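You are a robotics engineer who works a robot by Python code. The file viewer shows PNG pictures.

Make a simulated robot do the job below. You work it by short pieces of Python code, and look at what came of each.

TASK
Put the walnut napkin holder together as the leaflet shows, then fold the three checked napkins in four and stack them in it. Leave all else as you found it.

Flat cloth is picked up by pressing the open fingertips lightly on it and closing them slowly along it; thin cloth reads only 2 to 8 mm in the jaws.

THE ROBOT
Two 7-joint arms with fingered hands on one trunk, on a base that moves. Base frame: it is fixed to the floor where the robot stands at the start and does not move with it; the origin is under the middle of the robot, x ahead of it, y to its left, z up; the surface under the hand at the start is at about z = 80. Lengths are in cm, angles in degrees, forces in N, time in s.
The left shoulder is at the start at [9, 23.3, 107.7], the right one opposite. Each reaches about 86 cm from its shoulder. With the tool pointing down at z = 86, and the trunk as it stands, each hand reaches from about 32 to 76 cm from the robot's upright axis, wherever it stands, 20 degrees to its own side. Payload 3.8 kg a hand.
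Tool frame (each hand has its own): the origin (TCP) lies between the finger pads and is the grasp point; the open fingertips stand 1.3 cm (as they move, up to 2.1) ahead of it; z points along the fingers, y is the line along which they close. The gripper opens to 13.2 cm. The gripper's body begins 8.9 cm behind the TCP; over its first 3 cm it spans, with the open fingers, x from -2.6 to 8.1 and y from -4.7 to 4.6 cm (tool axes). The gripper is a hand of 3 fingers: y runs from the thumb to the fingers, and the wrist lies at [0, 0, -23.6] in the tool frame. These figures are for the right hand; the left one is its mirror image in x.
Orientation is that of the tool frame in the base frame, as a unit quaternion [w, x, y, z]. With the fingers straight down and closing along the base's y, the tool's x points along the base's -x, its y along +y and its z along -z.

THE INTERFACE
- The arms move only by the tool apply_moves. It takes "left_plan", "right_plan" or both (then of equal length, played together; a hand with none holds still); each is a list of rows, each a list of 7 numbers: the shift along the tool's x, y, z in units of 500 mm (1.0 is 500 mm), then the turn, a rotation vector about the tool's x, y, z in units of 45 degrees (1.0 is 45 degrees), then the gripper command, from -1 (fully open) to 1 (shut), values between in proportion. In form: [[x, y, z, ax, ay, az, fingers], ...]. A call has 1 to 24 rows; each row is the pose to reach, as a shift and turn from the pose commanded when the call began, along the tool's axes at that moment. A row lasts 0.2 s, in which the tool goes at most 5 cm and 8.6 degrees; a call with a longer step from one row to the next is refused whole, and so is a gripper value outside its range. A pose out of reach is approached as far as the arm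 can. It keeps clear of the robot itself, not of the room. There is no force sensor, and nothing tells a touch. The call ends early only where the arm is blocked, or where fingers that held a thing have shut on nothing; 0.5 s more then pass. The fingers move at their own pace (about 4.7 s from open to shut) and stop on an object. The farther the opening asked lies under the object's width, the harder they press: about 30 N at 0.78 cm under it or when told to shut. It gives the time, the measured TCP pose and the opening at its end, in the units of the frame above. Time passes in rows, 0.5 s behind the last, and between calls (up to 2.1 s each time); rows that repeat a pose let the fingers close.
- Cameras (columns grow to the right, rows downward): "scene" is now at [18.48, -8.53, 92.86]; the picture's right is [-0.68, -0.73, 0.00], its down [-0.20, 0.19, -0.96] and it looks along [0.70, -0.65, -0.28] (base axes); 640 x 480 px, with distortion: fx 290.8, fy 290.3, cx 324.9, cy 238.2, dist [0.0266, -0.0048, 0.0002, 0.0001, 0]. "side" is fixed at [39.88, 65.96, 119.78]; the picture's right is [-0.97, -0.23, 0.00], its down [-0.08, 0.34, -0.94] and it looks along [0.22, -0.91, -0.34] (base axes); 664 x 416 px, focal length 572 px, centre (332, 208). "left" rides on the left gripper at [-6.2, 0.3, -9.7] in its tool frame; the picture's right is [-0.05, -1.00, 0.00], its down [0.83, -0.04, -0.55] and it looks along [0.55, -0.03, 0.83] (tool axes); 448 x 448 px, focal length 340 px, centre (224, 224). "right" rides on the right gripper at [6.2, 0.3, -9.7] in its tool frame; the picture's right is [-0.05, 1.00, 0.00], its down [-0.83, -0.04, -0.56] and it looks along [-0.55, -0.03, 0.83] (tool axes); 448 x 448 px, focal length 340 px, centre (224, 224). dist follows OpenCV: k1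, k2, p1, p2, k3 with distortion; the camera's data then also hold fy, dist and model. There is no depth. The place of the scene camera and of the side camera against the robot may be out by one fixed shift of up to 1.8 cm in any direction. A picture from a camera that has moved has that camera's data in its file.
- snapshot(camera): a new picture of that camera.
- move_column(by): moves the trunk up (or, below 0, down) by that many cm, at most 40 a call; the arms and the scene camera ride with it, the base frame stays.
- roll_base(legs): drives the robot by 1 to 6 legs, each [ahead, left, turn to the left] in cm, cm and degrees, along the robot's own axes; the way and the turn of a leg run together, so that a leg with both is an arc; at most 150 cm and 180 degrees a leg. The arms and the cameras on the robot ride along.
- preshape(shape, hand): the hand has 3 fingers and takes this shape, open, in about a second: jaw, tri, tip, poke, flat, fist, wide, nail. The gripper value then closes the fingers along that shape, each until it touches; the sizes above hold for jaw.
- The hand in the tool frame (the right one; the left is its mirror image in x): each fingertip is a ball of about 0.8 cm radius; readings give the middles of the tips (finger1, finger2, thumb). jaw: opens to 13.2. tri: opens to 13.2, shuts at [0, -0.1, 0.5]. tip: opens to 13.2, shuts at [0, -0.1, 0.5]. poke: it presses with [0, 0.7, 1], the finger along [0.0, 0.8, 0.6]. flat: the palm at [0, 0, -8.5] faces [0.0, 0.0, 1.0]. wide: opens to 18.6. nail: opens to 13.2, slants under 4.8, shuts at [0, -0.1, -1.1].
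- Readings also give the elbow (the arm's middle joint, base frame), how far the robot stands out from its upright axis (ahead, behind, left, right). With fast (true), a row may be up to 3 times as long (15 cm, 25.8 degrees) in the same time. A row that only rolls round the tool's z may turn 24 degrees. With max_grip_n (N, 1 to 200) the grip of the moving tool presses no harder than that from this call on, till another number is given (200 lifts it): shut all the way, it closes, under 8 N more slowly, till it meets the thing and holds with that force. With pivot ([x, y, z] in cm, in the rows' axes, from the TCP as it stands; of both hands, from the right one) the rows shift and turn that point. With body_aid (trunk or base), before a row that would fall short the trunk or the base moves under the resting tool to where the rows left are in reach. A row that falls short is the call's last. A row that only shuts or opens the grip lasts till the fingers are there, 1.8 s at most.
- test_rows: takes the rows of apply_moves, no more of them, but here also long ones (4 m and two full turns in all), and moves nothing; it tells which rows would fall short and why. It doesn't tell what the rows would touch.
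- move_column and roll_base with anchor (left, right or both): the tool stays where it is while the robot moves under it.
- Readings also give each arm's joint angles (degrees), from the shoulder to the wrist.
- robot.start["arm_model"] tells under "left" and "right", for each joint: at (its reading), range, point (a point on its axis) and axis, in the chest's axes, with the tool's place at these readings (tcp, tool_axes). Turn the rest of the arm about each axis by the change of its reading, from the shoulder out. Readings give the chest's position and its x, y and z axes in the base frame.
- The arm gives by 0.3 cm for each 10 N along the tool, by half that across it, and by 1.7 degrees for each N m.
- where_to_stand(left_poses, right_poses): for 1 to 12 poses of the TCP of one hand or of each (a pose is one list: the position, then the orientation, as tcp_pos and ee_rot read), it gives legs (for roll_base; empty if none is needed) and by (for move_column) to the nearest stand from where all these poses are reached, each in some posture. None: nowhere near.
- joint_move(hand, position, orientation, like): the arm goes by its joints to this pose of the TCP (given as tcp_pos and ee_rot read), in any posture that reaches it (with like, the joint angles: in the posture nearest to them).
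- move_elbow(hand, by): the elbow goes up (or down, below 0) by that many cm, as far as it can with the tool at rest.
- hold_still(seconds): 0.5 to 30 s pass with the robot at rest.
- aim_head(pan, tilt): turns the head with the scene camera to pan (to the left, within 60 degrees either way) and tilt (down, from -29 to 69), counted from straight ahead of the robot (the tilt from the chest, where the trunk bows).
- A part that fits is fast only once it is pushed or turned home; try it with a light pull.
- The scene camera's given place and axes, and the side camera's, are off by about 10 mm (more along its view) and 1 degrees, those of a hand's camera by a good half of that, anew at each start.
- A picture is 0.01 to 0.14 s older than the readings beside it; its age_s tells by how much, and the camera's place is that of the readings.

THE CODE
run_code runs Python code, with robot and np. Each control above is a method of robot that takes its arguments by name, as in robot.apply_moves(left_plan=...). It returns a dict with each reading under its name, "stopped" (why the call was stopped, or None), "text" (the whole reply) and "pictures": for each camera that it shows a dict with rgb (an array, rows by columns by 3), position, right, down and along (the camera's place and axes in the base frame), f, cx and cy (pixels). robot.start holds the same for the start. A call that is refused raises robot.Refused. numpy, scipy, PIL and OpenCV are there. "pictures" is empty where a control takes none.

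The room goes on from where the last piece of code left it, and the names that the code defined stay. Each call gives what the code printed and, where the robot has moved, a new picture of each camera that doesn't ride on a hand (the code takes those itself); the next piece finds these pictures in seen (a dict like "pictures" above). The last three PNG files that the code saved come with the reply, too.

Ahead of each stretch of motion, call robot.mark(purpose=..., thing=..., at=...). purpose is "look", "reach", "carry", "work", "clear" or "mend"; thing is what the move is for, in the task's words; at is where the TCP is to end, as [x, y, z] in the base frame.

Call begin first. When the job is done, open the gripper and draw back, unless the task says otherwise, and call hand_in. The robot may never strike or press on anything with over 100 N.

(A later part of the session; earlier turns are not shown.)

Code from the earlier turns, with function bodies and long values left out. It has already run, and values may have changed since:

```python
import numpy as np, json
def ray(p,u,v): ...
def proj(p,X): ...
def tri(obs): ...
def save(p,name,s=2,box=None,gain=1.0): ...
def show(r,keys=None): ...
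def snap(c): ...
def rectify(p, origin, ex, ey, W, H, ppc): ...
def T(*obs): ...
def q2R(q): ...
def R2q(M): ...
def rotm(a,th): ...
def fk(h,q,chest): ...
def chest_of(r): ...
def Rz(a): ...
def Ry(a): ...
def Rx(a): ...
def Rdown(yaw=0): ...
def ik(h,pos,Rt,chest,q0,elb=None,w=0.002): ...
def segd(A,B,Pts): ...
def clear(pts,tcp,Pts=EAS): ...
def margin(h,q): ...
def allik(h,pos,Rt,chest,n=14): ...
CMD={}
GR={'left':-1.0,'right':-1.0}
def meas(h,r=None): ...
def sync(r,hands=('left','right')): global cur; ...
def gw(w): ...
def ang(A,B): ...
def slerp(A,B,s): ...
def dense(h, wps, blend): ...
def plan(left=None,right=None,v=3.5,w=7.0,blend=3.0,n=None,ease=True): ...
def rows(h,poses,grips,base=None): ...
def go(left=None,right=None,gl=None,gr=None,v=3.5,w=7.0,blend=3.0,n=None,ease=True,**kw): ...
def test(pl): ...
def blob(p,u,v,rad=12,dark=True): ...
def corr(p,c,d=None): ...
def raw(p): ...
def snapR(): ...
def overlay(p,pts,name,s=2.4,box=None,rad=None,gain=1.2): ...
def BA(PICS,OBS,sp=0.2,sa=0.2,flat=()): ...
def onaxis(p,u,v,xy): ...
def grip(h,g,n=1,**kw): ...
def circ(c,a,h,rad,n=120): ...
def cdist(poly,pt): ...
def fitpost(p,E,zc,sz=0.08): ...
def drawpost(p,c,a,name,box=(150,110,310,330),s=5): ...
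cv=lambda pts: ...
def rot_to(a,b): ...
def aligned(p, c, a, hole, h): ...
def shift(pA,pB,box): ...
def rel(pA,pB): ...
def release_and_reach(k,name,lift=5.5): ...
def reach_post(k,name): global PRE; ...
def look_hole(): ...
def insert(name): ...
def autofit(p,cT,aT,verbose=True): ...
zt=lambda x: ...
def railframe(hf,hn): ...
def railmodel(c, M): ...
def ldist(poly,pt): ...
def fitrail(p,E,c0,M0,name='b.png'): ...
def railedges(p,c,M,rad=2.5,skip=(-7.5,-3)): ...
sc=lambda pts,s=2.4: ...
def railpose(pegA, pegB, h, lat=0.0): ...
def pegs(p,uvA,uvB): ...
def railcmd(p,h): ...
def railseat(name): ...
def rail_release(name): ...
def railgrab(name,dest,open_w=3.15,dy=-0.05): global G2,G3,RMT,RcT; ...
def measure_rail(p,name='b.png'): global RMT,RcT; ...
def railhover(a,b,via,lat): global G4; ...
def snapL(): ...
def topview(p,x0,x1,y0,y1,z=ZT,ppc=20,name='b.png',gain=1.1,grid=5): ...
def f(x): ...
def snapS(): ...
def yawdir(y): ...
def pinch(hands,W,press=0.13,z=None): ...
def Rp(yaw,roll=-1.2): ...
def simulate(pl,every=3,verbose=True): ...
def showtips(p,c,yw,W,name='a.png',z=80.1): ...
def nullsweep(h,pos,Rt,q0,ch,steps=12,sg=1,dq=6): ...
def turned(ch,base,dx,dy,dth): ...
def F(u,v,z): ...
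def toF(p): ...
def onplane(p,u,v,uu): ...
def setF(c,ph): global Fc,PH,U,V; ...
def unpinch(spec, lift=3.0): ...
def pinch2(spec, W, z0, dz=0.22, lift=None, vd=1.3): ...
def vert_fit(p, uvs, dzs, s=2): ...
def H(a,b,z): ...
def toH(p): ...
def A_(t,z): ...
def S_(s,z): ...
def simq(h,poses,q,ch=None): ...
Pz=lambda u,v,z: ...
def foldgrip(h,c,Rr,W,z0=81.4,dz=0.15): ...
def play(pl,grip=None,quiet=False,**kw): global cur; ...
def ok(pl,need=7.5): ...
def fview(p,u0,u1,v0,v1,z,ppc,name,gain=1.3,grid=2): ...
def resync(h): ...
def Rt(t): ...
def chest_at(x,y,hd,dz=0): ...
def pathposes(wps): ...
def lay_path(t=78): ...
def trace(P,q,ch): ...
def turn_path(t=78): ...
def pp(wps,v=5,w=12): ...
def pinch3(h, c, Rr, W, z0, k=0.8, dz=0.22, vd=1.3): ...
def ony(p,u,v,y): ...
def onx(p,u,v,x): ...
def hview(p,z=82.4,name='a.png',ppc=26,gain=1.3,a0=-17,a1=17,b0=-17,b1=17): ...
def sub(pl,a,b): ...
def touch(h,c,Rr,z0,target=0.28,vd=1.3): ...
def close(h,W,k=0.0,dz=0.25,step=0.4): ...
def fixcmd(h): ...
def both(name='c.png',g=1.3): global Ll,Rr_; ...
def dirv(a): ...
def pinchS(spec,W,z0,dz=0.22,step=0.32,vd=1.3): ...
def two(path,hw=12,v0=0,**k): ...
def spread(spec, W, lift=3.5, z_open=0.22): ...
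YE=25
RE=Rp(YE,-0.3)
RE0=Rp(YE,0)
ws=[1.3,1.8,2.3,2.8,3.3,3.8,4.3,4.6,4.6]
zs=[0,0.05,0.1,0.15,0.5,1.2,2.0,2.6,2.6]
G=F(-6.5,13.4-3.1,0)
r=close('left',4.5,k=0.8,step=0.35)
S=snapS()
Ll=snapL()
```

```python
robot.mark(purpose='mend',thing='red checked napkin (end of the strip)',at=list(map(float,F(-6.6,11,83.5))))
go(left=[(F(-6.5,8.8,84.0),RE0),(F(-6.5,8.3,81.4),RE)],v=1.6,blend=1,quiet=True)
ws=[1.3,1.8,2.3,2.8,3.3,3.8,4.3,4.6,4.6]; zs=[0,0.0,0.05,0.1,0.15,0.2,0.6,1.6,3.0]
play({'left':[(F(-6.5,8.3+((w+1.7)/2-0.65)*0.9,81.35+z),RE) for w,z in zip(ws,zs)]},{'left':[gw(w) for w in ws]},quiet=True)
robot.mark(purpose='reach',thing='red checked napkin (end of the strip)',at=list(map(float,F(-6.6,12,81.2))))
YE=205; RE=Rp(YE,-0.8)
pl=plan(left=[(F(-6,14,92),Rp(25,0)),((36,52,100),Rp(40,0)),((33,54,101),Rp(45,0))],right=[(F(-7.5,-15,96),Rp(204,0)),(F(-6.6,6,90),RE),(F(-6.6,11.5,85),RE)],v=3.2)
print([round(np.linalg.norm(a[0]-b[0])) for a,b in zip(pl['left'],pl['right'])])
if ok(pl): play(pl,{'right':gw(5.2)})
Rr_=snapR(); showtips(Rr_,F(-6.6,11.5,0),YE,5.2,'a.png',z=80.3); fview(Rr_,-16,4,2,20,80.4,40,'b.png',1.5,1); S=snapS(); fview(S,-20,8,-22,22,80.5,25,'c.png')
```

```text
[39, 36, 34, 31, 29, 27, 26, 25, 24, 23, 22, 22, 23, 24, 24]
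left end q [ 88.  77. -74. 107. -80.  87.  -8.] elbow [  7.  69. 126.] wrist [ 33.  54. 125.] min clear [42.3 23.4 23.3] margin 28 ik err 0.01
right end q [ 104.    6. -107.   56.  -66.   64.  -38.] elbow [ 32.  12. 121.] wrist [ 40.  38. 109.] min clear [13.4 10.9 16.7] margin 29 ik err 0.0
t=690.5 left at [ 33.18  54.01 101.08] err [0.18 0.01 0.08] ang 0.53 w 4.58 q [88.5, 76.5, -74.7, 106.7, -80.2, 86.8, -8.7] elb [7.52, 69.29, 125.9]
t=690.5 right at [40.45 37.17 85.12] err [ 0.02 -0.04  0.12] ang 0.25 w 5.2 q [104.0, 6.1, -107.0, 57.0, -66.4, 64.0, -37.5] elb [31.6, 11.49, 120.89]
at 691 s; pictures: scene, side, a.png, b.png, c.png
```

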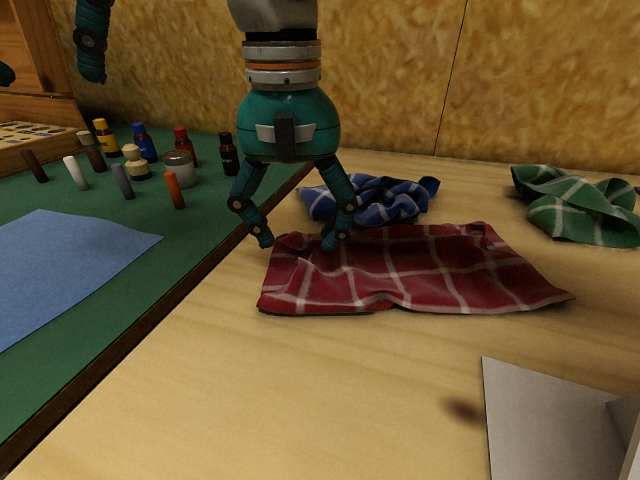

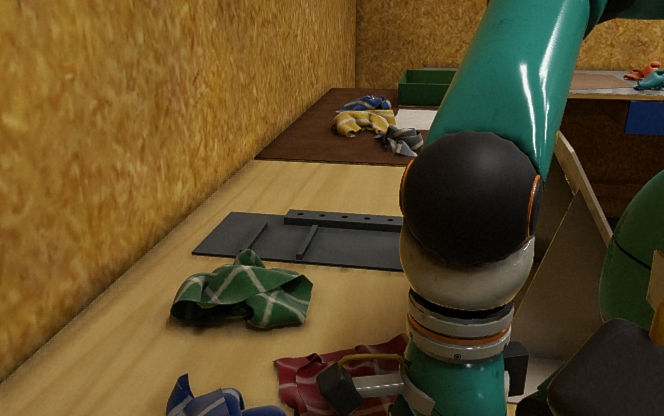

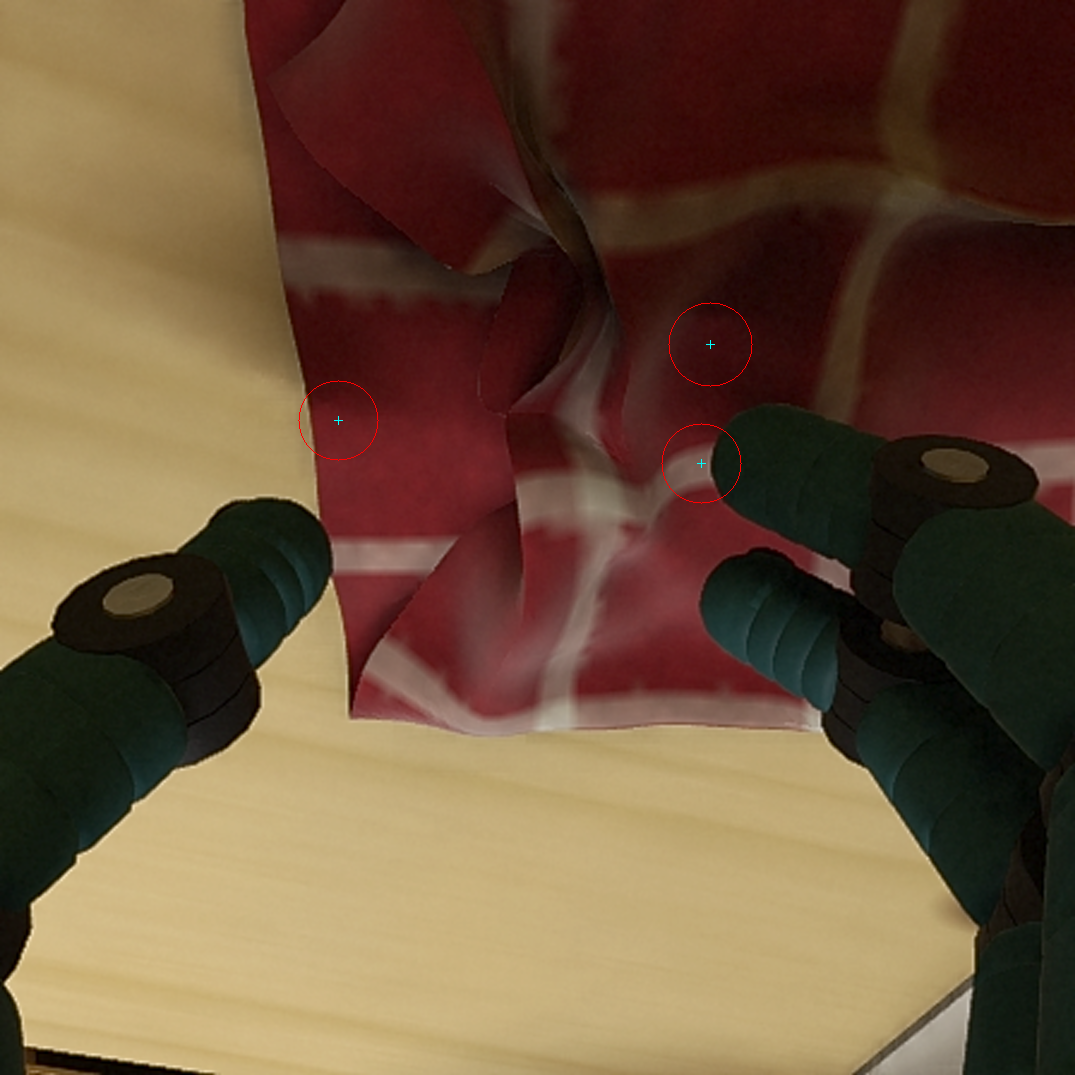

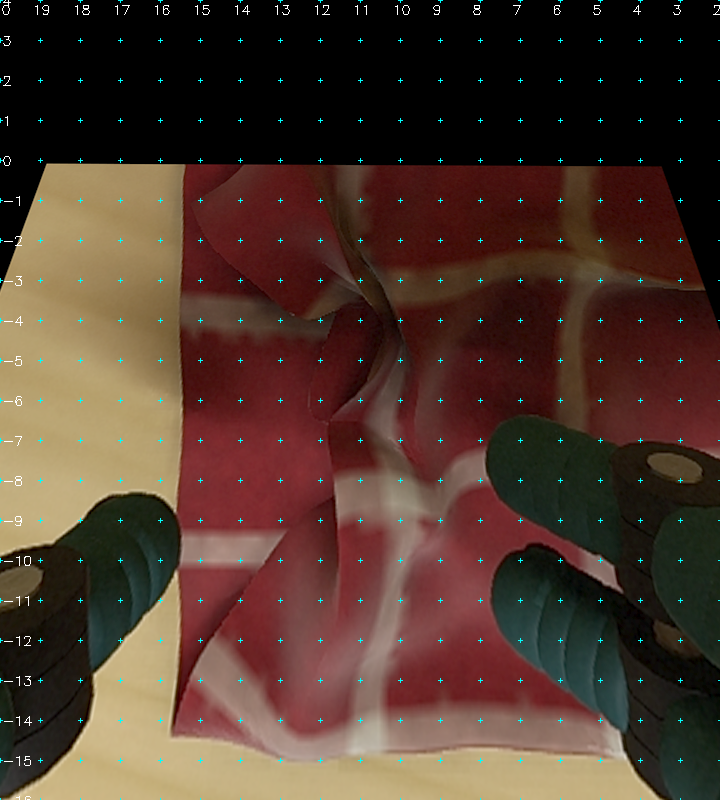

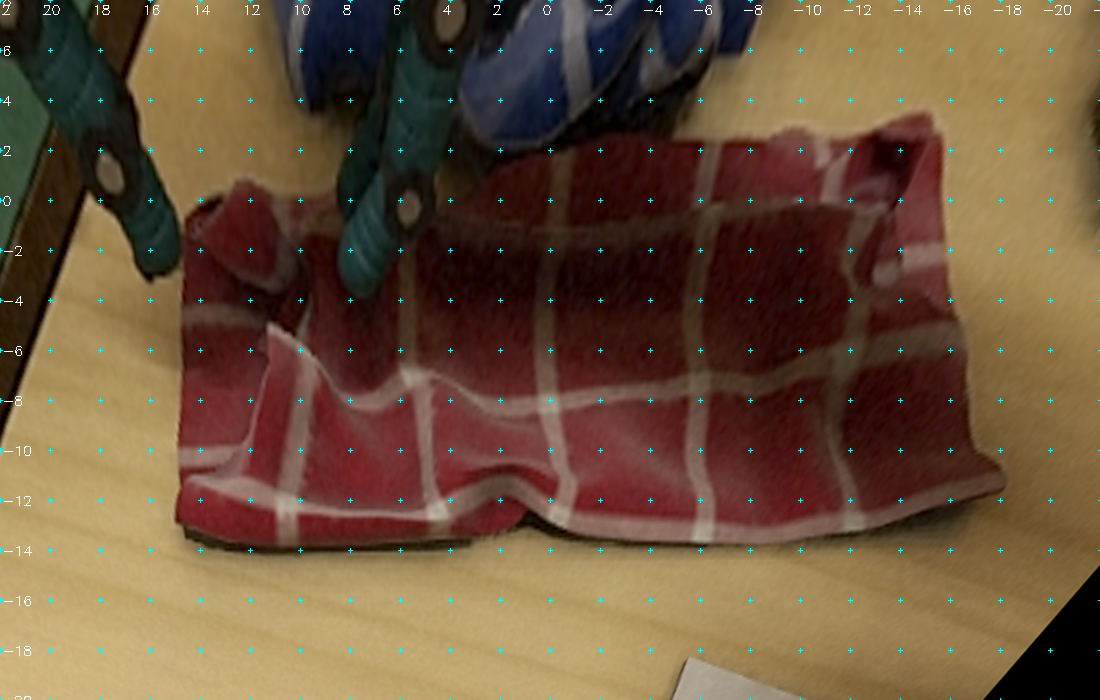

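```python
W=6.2; dE=yawdir(YE); G=F(-6.6,16.3-(W+1.7)/2,0)
go(right=[(np.r_[G[:2],83.0],RE)],gr=gw(W),v=1.3,quiet=True)
RE=Rp(YE,-1.2)
z=touch('right',G,RE,81.2,target=0.25)
def sweep(h,W0,W1,k,dz=0.0,step=0.35):
    p,Rr=CMD[h]; d=Rr[:,1].copy(); d[2]=0; d/=np.linalg.norm(d)
    ws=list(np.arange(W0-step,W1-0.01,-step)); m=len(ws)
    return play({h:[(p-d*k*(W0-w)/2-[0,0,dz*(i+1)/m],Rr) for i,w in enumerate(ws)]},{h:[gw(w) for w in ws]})
r=sweep('right',W,2.7,-1.0); print(r['right_fingertips'])
Rr_=snapR(); S=snapS(); save(Rr_,'b.png',2,gain=1.6); save(S,'a.png',8,box=(245,210,395,330),gain=1.7)
```

```text
touch 81.2 give 0.27 [[1.19, 3.92, 0.58], [-1.19, 3.89, 0.47], [0.07, -4.02, 0.5]]
t=694.9 right at [40.98 36.36 81.34] err [ 0.14 -0.04  0.14] ang 0.37 w 1.23 q [99.9, 4.3, -108.7, 53.6, -68.3, 62.1, -38.9] elb [31.49, 11.61, 118.29]
[[1.23, 1.05, 0.27], [-1.23, 0.89, 0.35], [-0.01, -0.72, 0.13]]
at 695 s; pictures: scene, side, b.png, a.png
```

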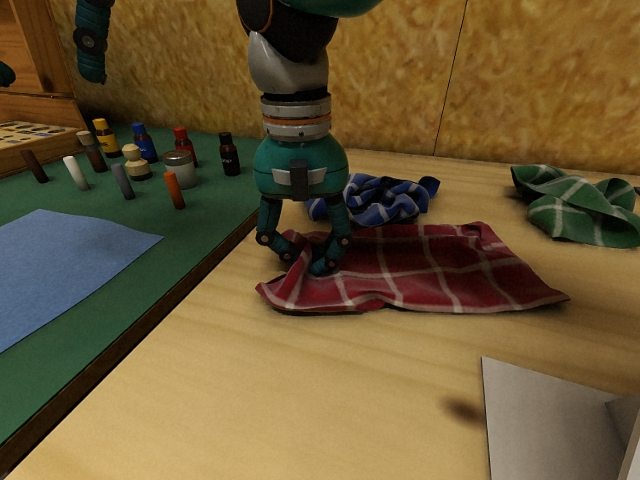

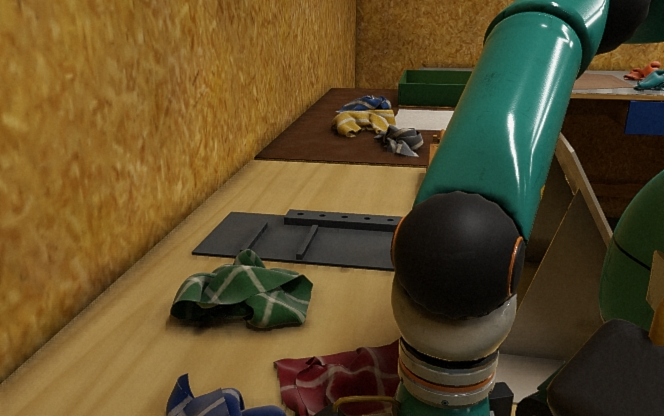

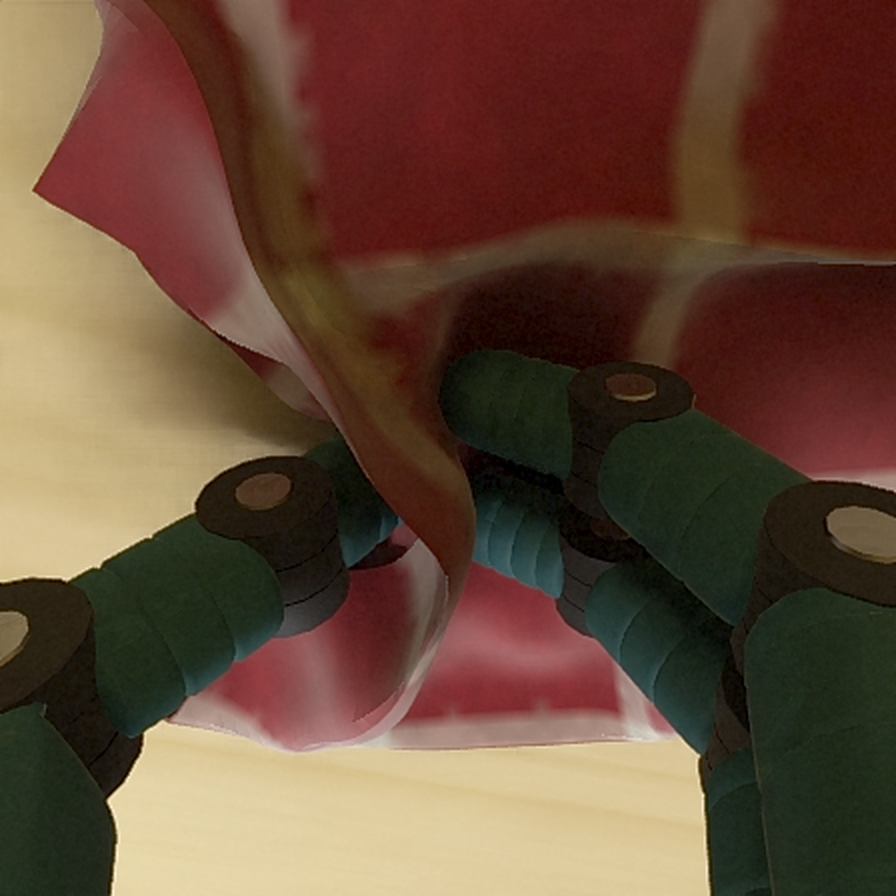

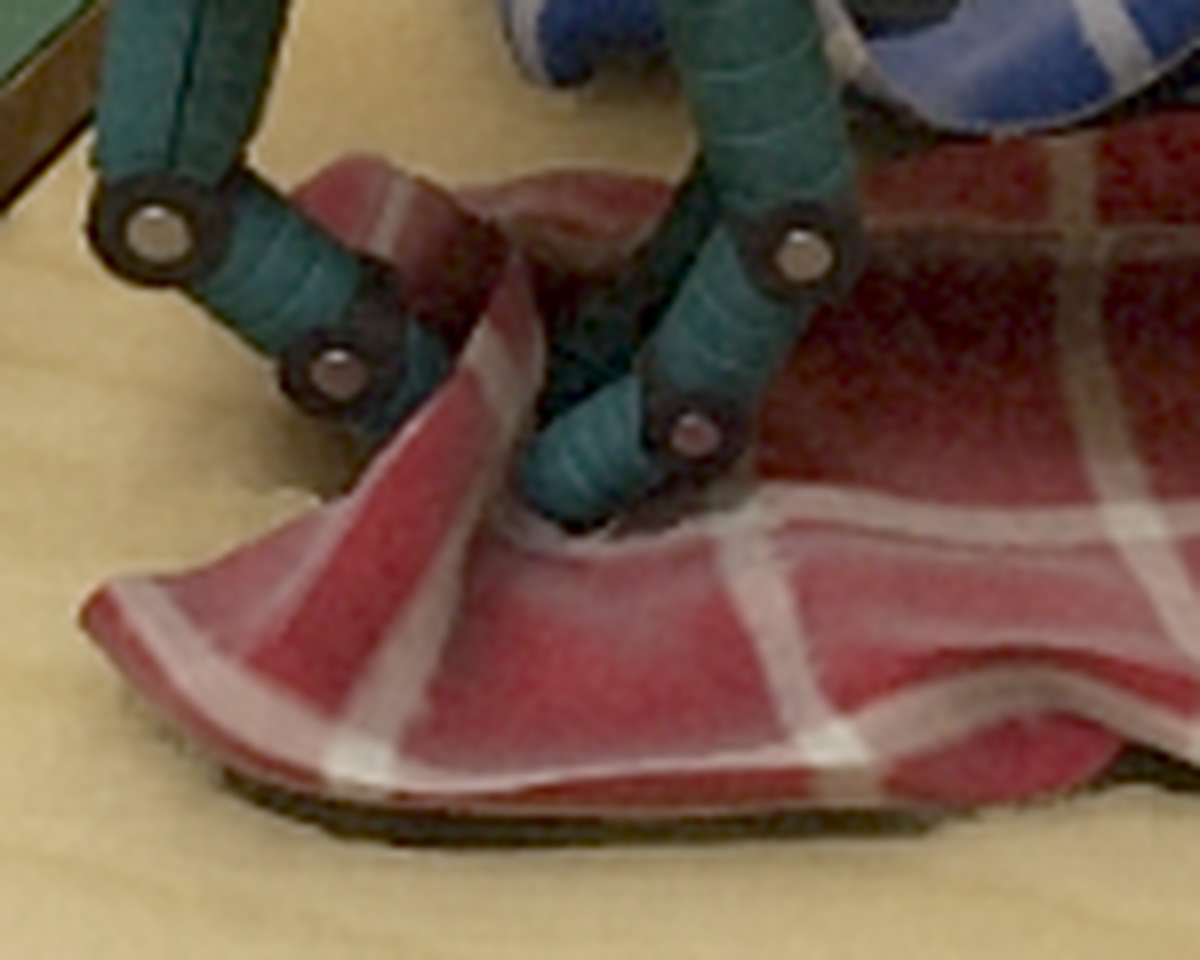

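```python
pr=snap('right'); ps=snap('scene'); pd=snap('side')
save(pr,'a.png',2,gain=1.3); save(ps,'b.png',1.6,gain=1.2); save(pd,'c.png',1.6,gain=1.2)
print(CMD['right'][0],GR)
```

```text
[40.84 36.4  81.2 ] {'left': 0.3030303030303031, 'right': 0.5909090909090904}
at 695 s; pictures: a.png, b.png, c.png
```

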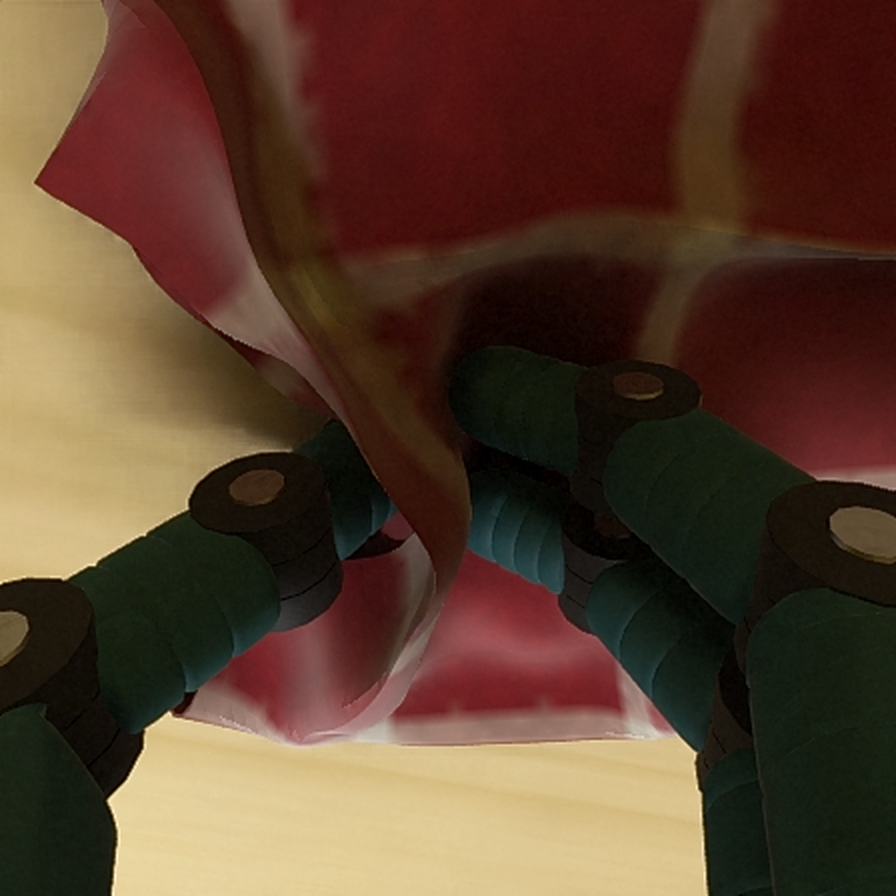

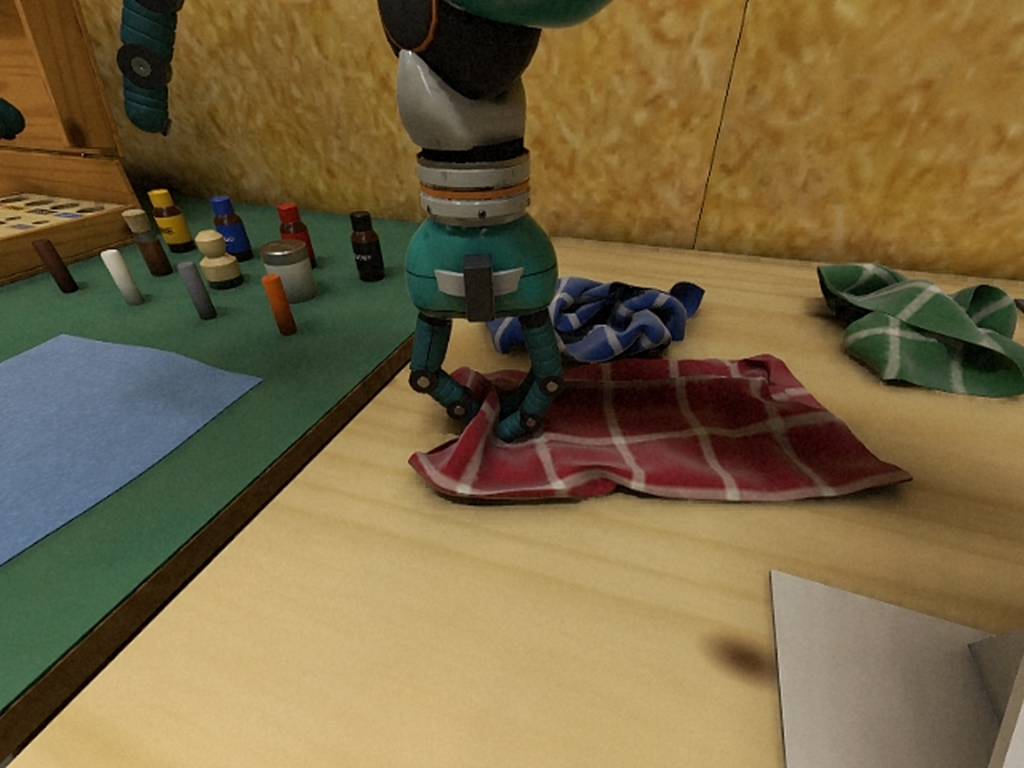

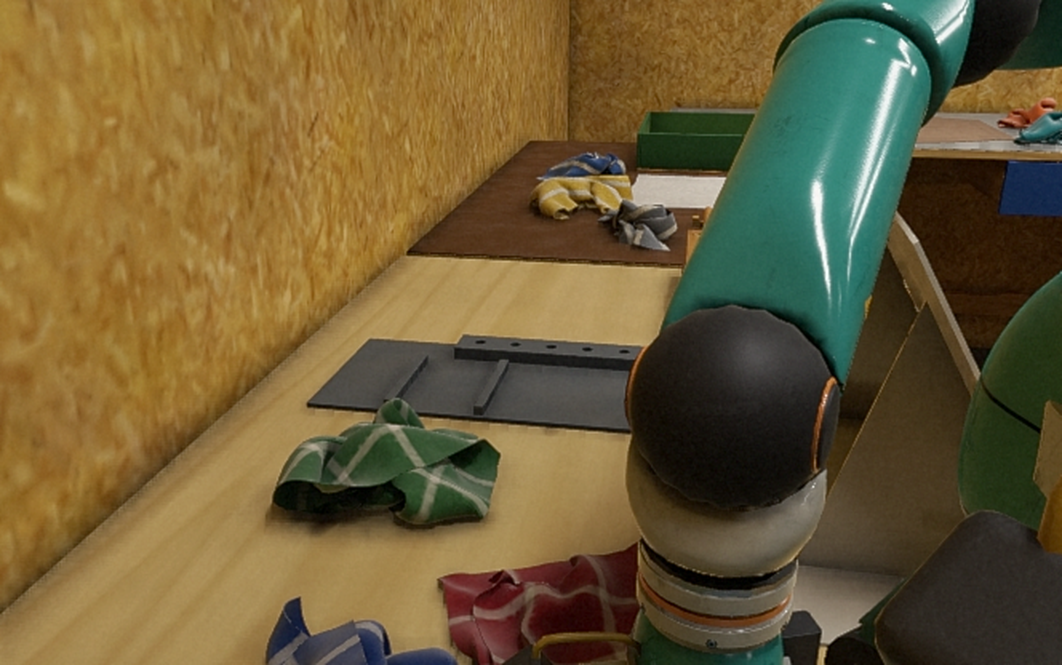

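```python
robot.mark(purpose='work',thing='red checked napkin: second fold',at=list(F(-6.6,7.5,86.0)))
p,Rr=CMD['right']
r=play({'right':[(p,Rr)]*5},{'right':[gw(1.6),gw(0.8),1,1,1]}); print(r['right_fingertips'])
pl=plan(right=[(F(-6.6,10.0,83.2),RE),(F(-6.6,7.6,86.2),RE)],v=1.6)
if ok(pl): play(pl)
pr=snap('right'); ps=snap('scene'); pf=snap('left')
save(pr,'a.png',2,gain=1.3); save(ps,'b.png',3,box=(220,180,600,360),gain=1.3); save(pf,'c.png',2,gain=1.2)
```

```text
t=697.4 right at [40.98 36.36 81.34] err [ 0.14 -0.04  0.14] ang 0.28 w 0.82 q [99.8, 4.3, -108.7, 53.6, -68.3, 62.1, -38.9] elb [31.49, 11.61, 118.29]
[[1.2, 0.75, 0.32], [-1.19, 0.57, 0.31], [-0.03, -0.49, -0.01]]
right end q [ 105.   13. -107.   64.  -67.   63.  -37.] elbow [ 33.   8. 123.] wrist [ 42.  34. 110.] min clear [11.2  8.7 21.4] margin 28 ik err 0.0
t=698.9 right at [42.03 33.61 86.38] err [ 0.07 -0.01  0.18] ang 0.37 w 0.82 q [106.0, 12.7, -108.9, 64.6, -65.7, 62.2, -37.6] elb [33.13, 8.61, 123.1]
at 699 s; pictures: scene, side, a.png, b.png, c.png
```

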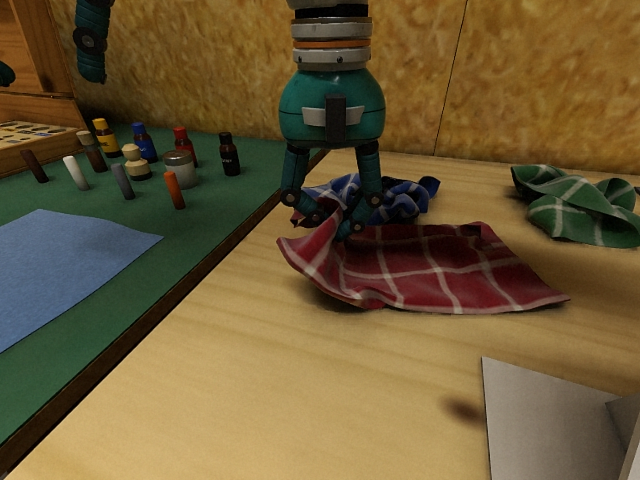

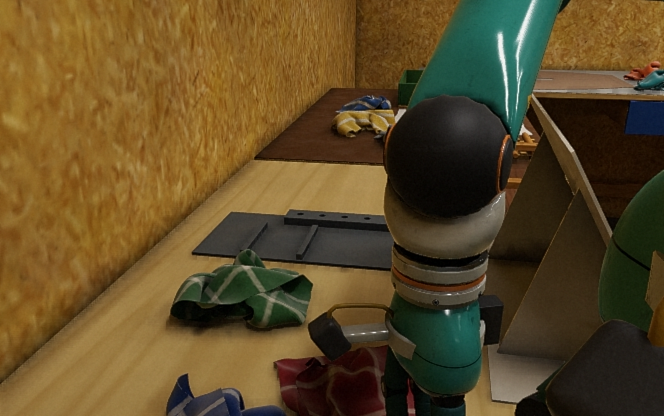

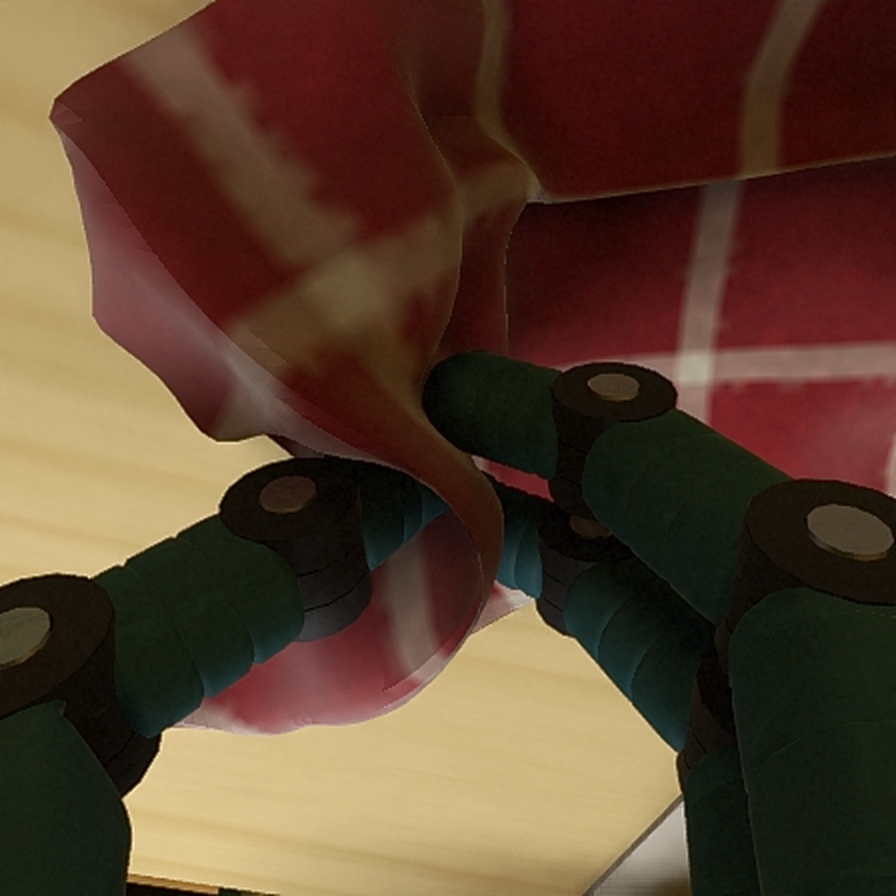

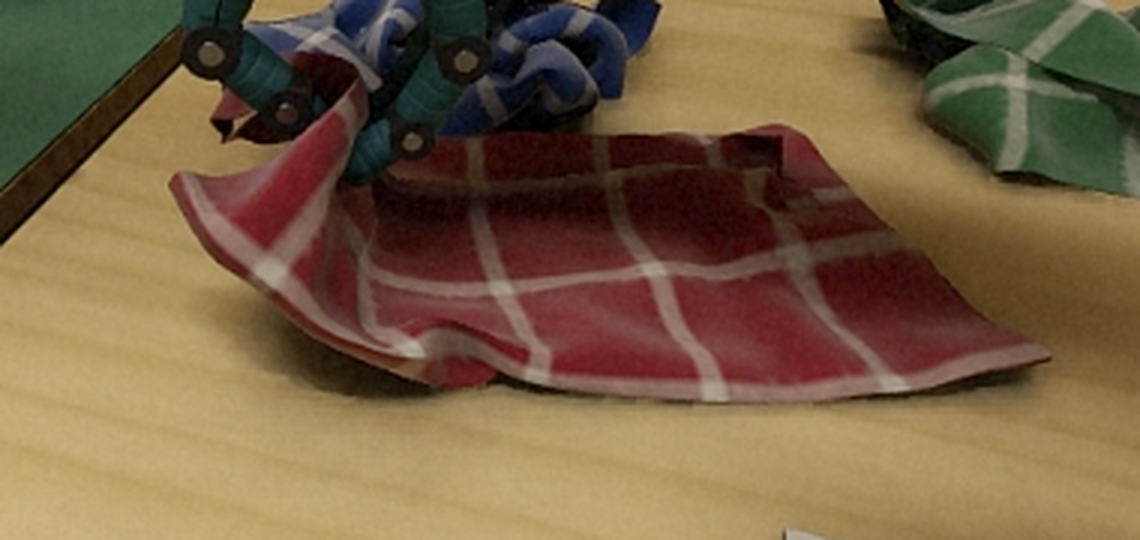

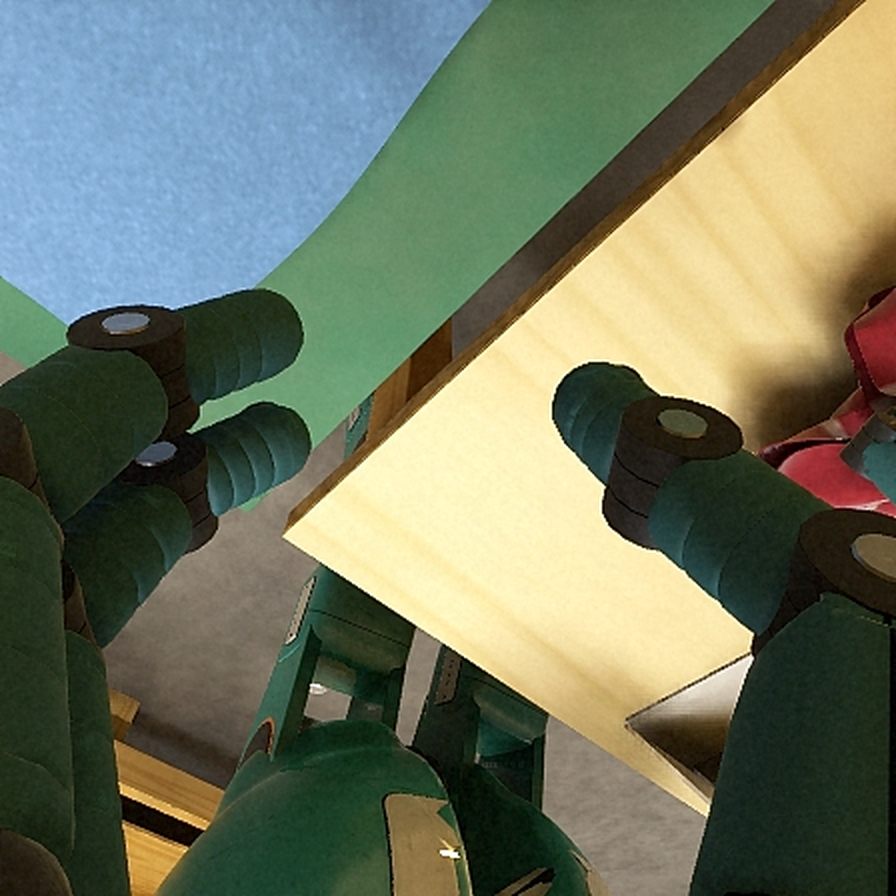

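```python
fview(ps,-20,8,-20,20,80.4,24,'a.png')
for roll in (20,30,40):
    RE2=Rp(203,roll)
    pl=plan(right=[(F(-6.4,3.5,89.2),slerp(RE,RE2,0.3)),(F(-6.1,-1,89.8),slerp(RE,RE2,0.6)),(F(-5.8,-5,88),slerp(RE,RE2,0.85)),(F(-5.6,-9,83.3),RE2),(F(-5.6,-17,83.3),RE2)],v=2.0)
    print(roll,ok(pl))
```

```text
right end q [ 86.  49. -99.  69. -57.  56. -77.] elbow [ 35. -14. 119.] wrist [ 56.   4. 106.] min clear [11.3 11.6 17.7] margin 38 ik err 0.01
20 True
right end q [ 79.  50. -91.  64. -49.  60. -87.] elbow [ 35. -15. 116.] wrist [ 57.   0. 104.] min clear [ 8.7  9.  17.7] margin 39 ik err 0.01
30 True
right end q [ 73.  49. -84.  57. -43.  65. -97.] elbow [ 34. -16. 113.] wrist [ 58.  -3. 101.] min clear [ 5.9  6.1 17.6] margin 39 ik err 0.01
NOT OK: every row is in reach
right fingertips at the last pose, as now bent (base frame): [[53.7, 11.4, 82.7], [51.5, 10.6, 82.7], [52.3, 11.6, 83.7]]
40 False
at 699 s; pictures: scene, side, a.png
```

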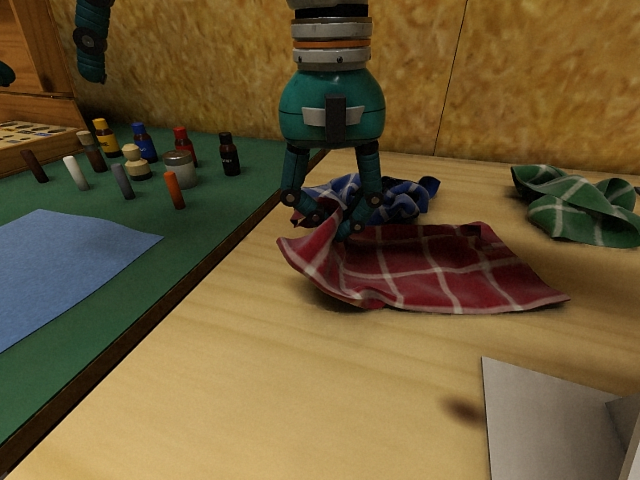

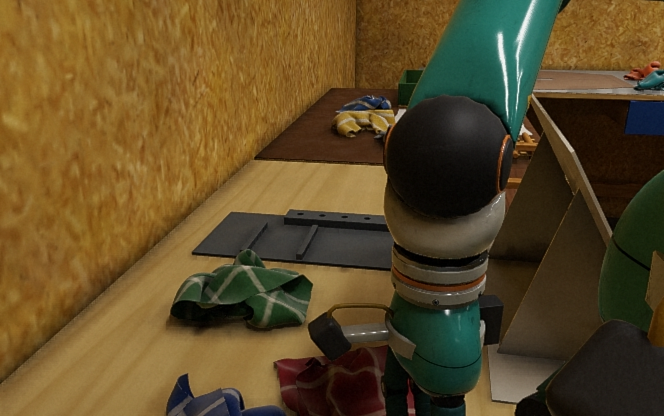

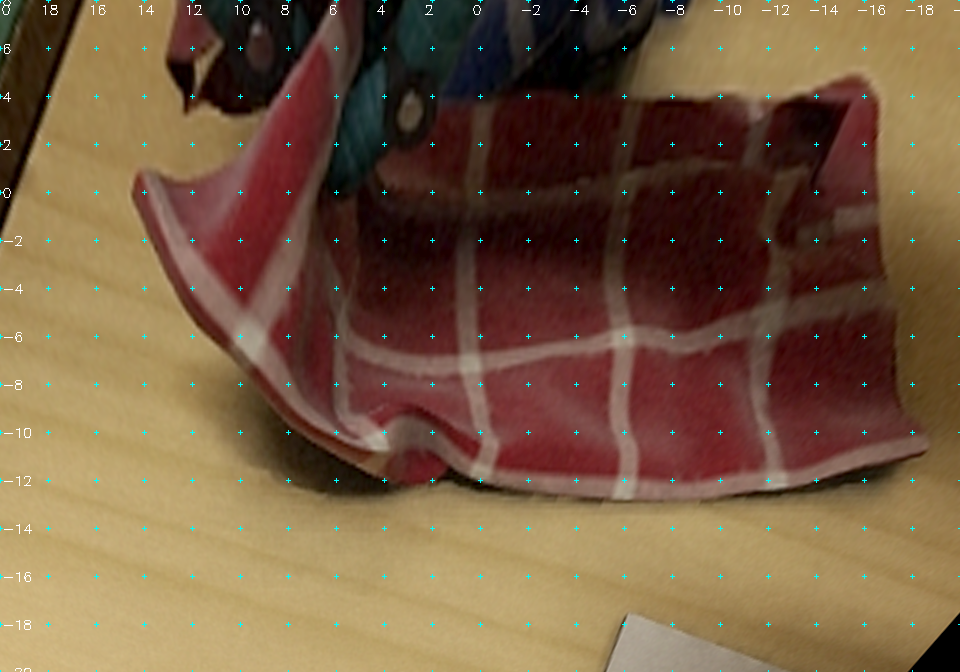

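```python
RE2=Rp(203,25)
robot.mark(purpose='work',thing='red checked napkin: second fold',at=list(F(-5.6,-7.5,85.2)))
pl=plan(right=[(F(-6.4,3.5,89.0),slerp(RE,RE2,0.3)),(F(-6.1,-1,89.7),slerp(RE,RE2,0.6)),(F(-5.8,-5,88),slerp(RE,RE2,0.85)),(F(-5.6,-7.5,85.4),RE2)],v=2.0)
if ok(pl): play(pl)
pr=snap('right'); ps=snap('scene')
save(pr,'a.png',2,gain=1.3); save(ps,'b.png',3.4,box=(300,170,620,340),gain=1.4); fview(ps,-20,8,-22,10,80.4,26,'c.png')
```

```text
right end q [ 88.  44. -98.  74. -56.  52. -68.] elbow [ 36. -11. 119.] wrist [ 53.  11. 107.] min clear [11.7 12.2 17.7] margin 38 ik err 0.0
t=701.6 right at [48.87 19.97 85.58] err [ 0.09 -0.14  0.18] ang 0.21 w 0.8 q [87.7, 44.7, -96.3, 74.7, -57.2, 53.1, -67.5] elb [36.02, -10.99, 118.93]
at 702 s; pictures: scene, side, a.png, b.png, c.png
```

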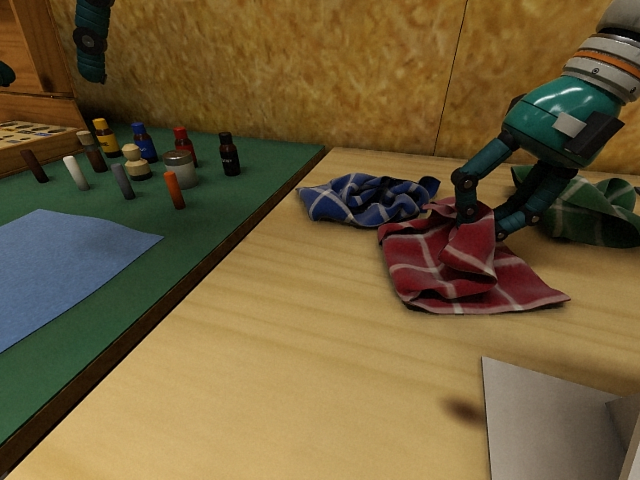

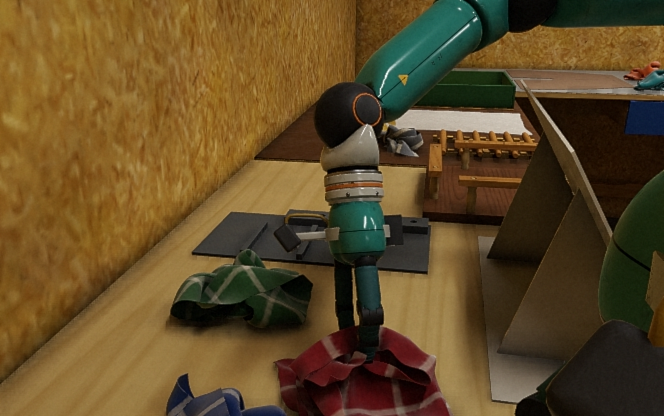

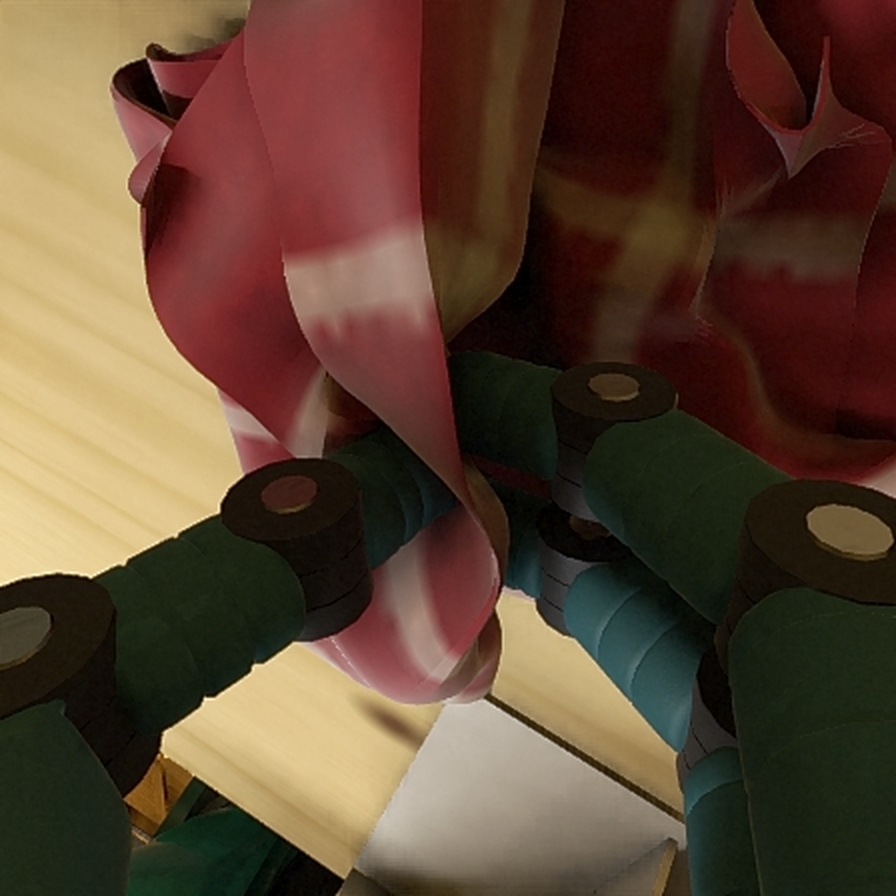

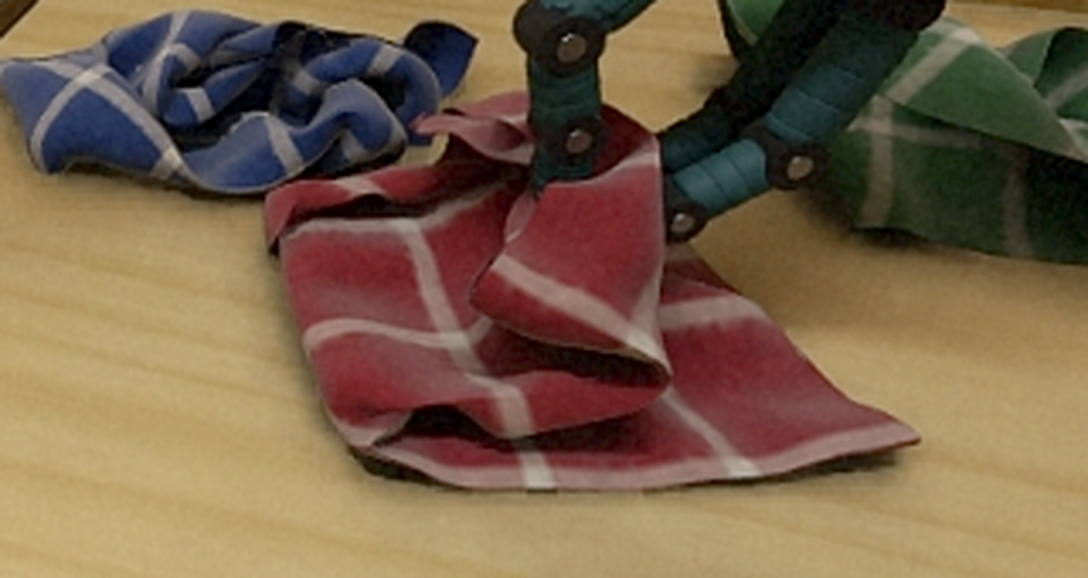

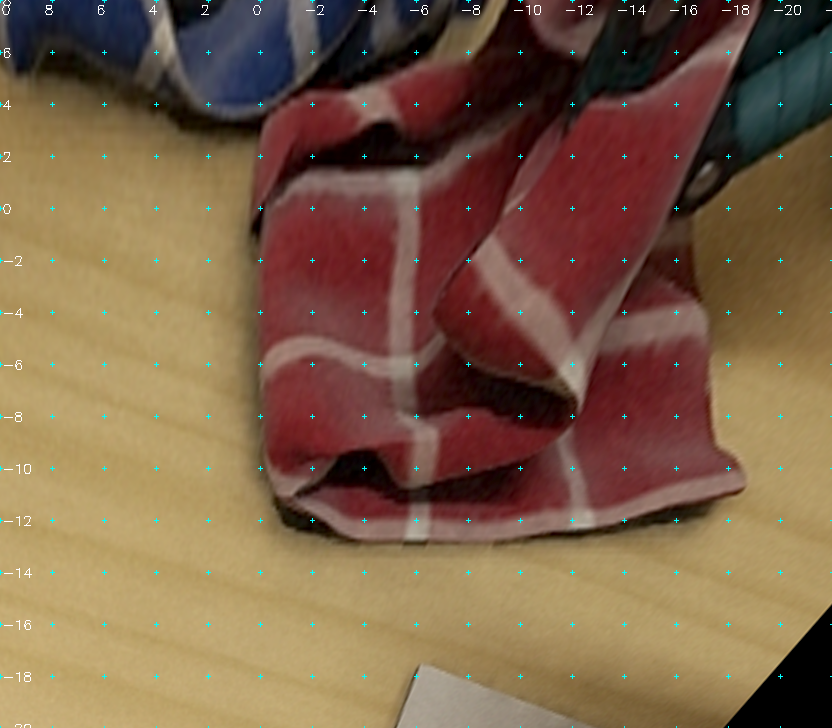

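```python
robot.mark(purpose='work',thing='red checked napkin: lay the flap down',at=list(F(-5.8,-18.5,86)))
P=[F(-5.7,-8.5,84.3),F(-5.8,-9.2,83.4),F(-5.8,-9.4,83.2),F(-5.8,-9.7,83.2),F(-5.8,-10.1,83.2),F(-5.8,-10.6,83.2),F(-5.8,-11.4,83.2),F(-5.8,-12.6,83.2),F(-5.8,-14,83.2),F(-5.8,-15.4,83.2),F(-5.8,-16.8,83.3),F(-5.8,-18,83.8),F(-5.8,-18.8,85.2),F(-5.8,-18.6,87.5)]
g=[1,1,gw(1.3),gw(1.7),gw(2.1)]+[gw(2.4)]*9
pl={'right':[(p,RE2) for p in P]}
if ok(pl): play(pl,{'right':g})
pr=snap('right'); ps=snap('scene')
save(pr,'a.png',2,gain=1.3); save(ps,'b.png',3.4,box=(320,170,640,340),gain=1.4); fview(ps,-20,8,-22,10,80.4,26,'c.png')
```

```text
right end q [ 85.  54. -93.  70. -53.  62. -81.] elbow [ 35. -16. 119.] wrist [ 57.   1. 109.] min clear [ 9.9 10.2 22. ] margin 51 ik err 0.01
t=705.2 right at [53.04  9.74 87.68] err [ 0.11 -0.07  0.18] ang 0.25 w 2.45 q [85.2, 54.5, -93.5, 69.9, -53.1, 61.8, -81.1] elb [34.61, -16.41, 119.6]
at 705 s; pictures: scene, side, a.png, b.png, c.png
```

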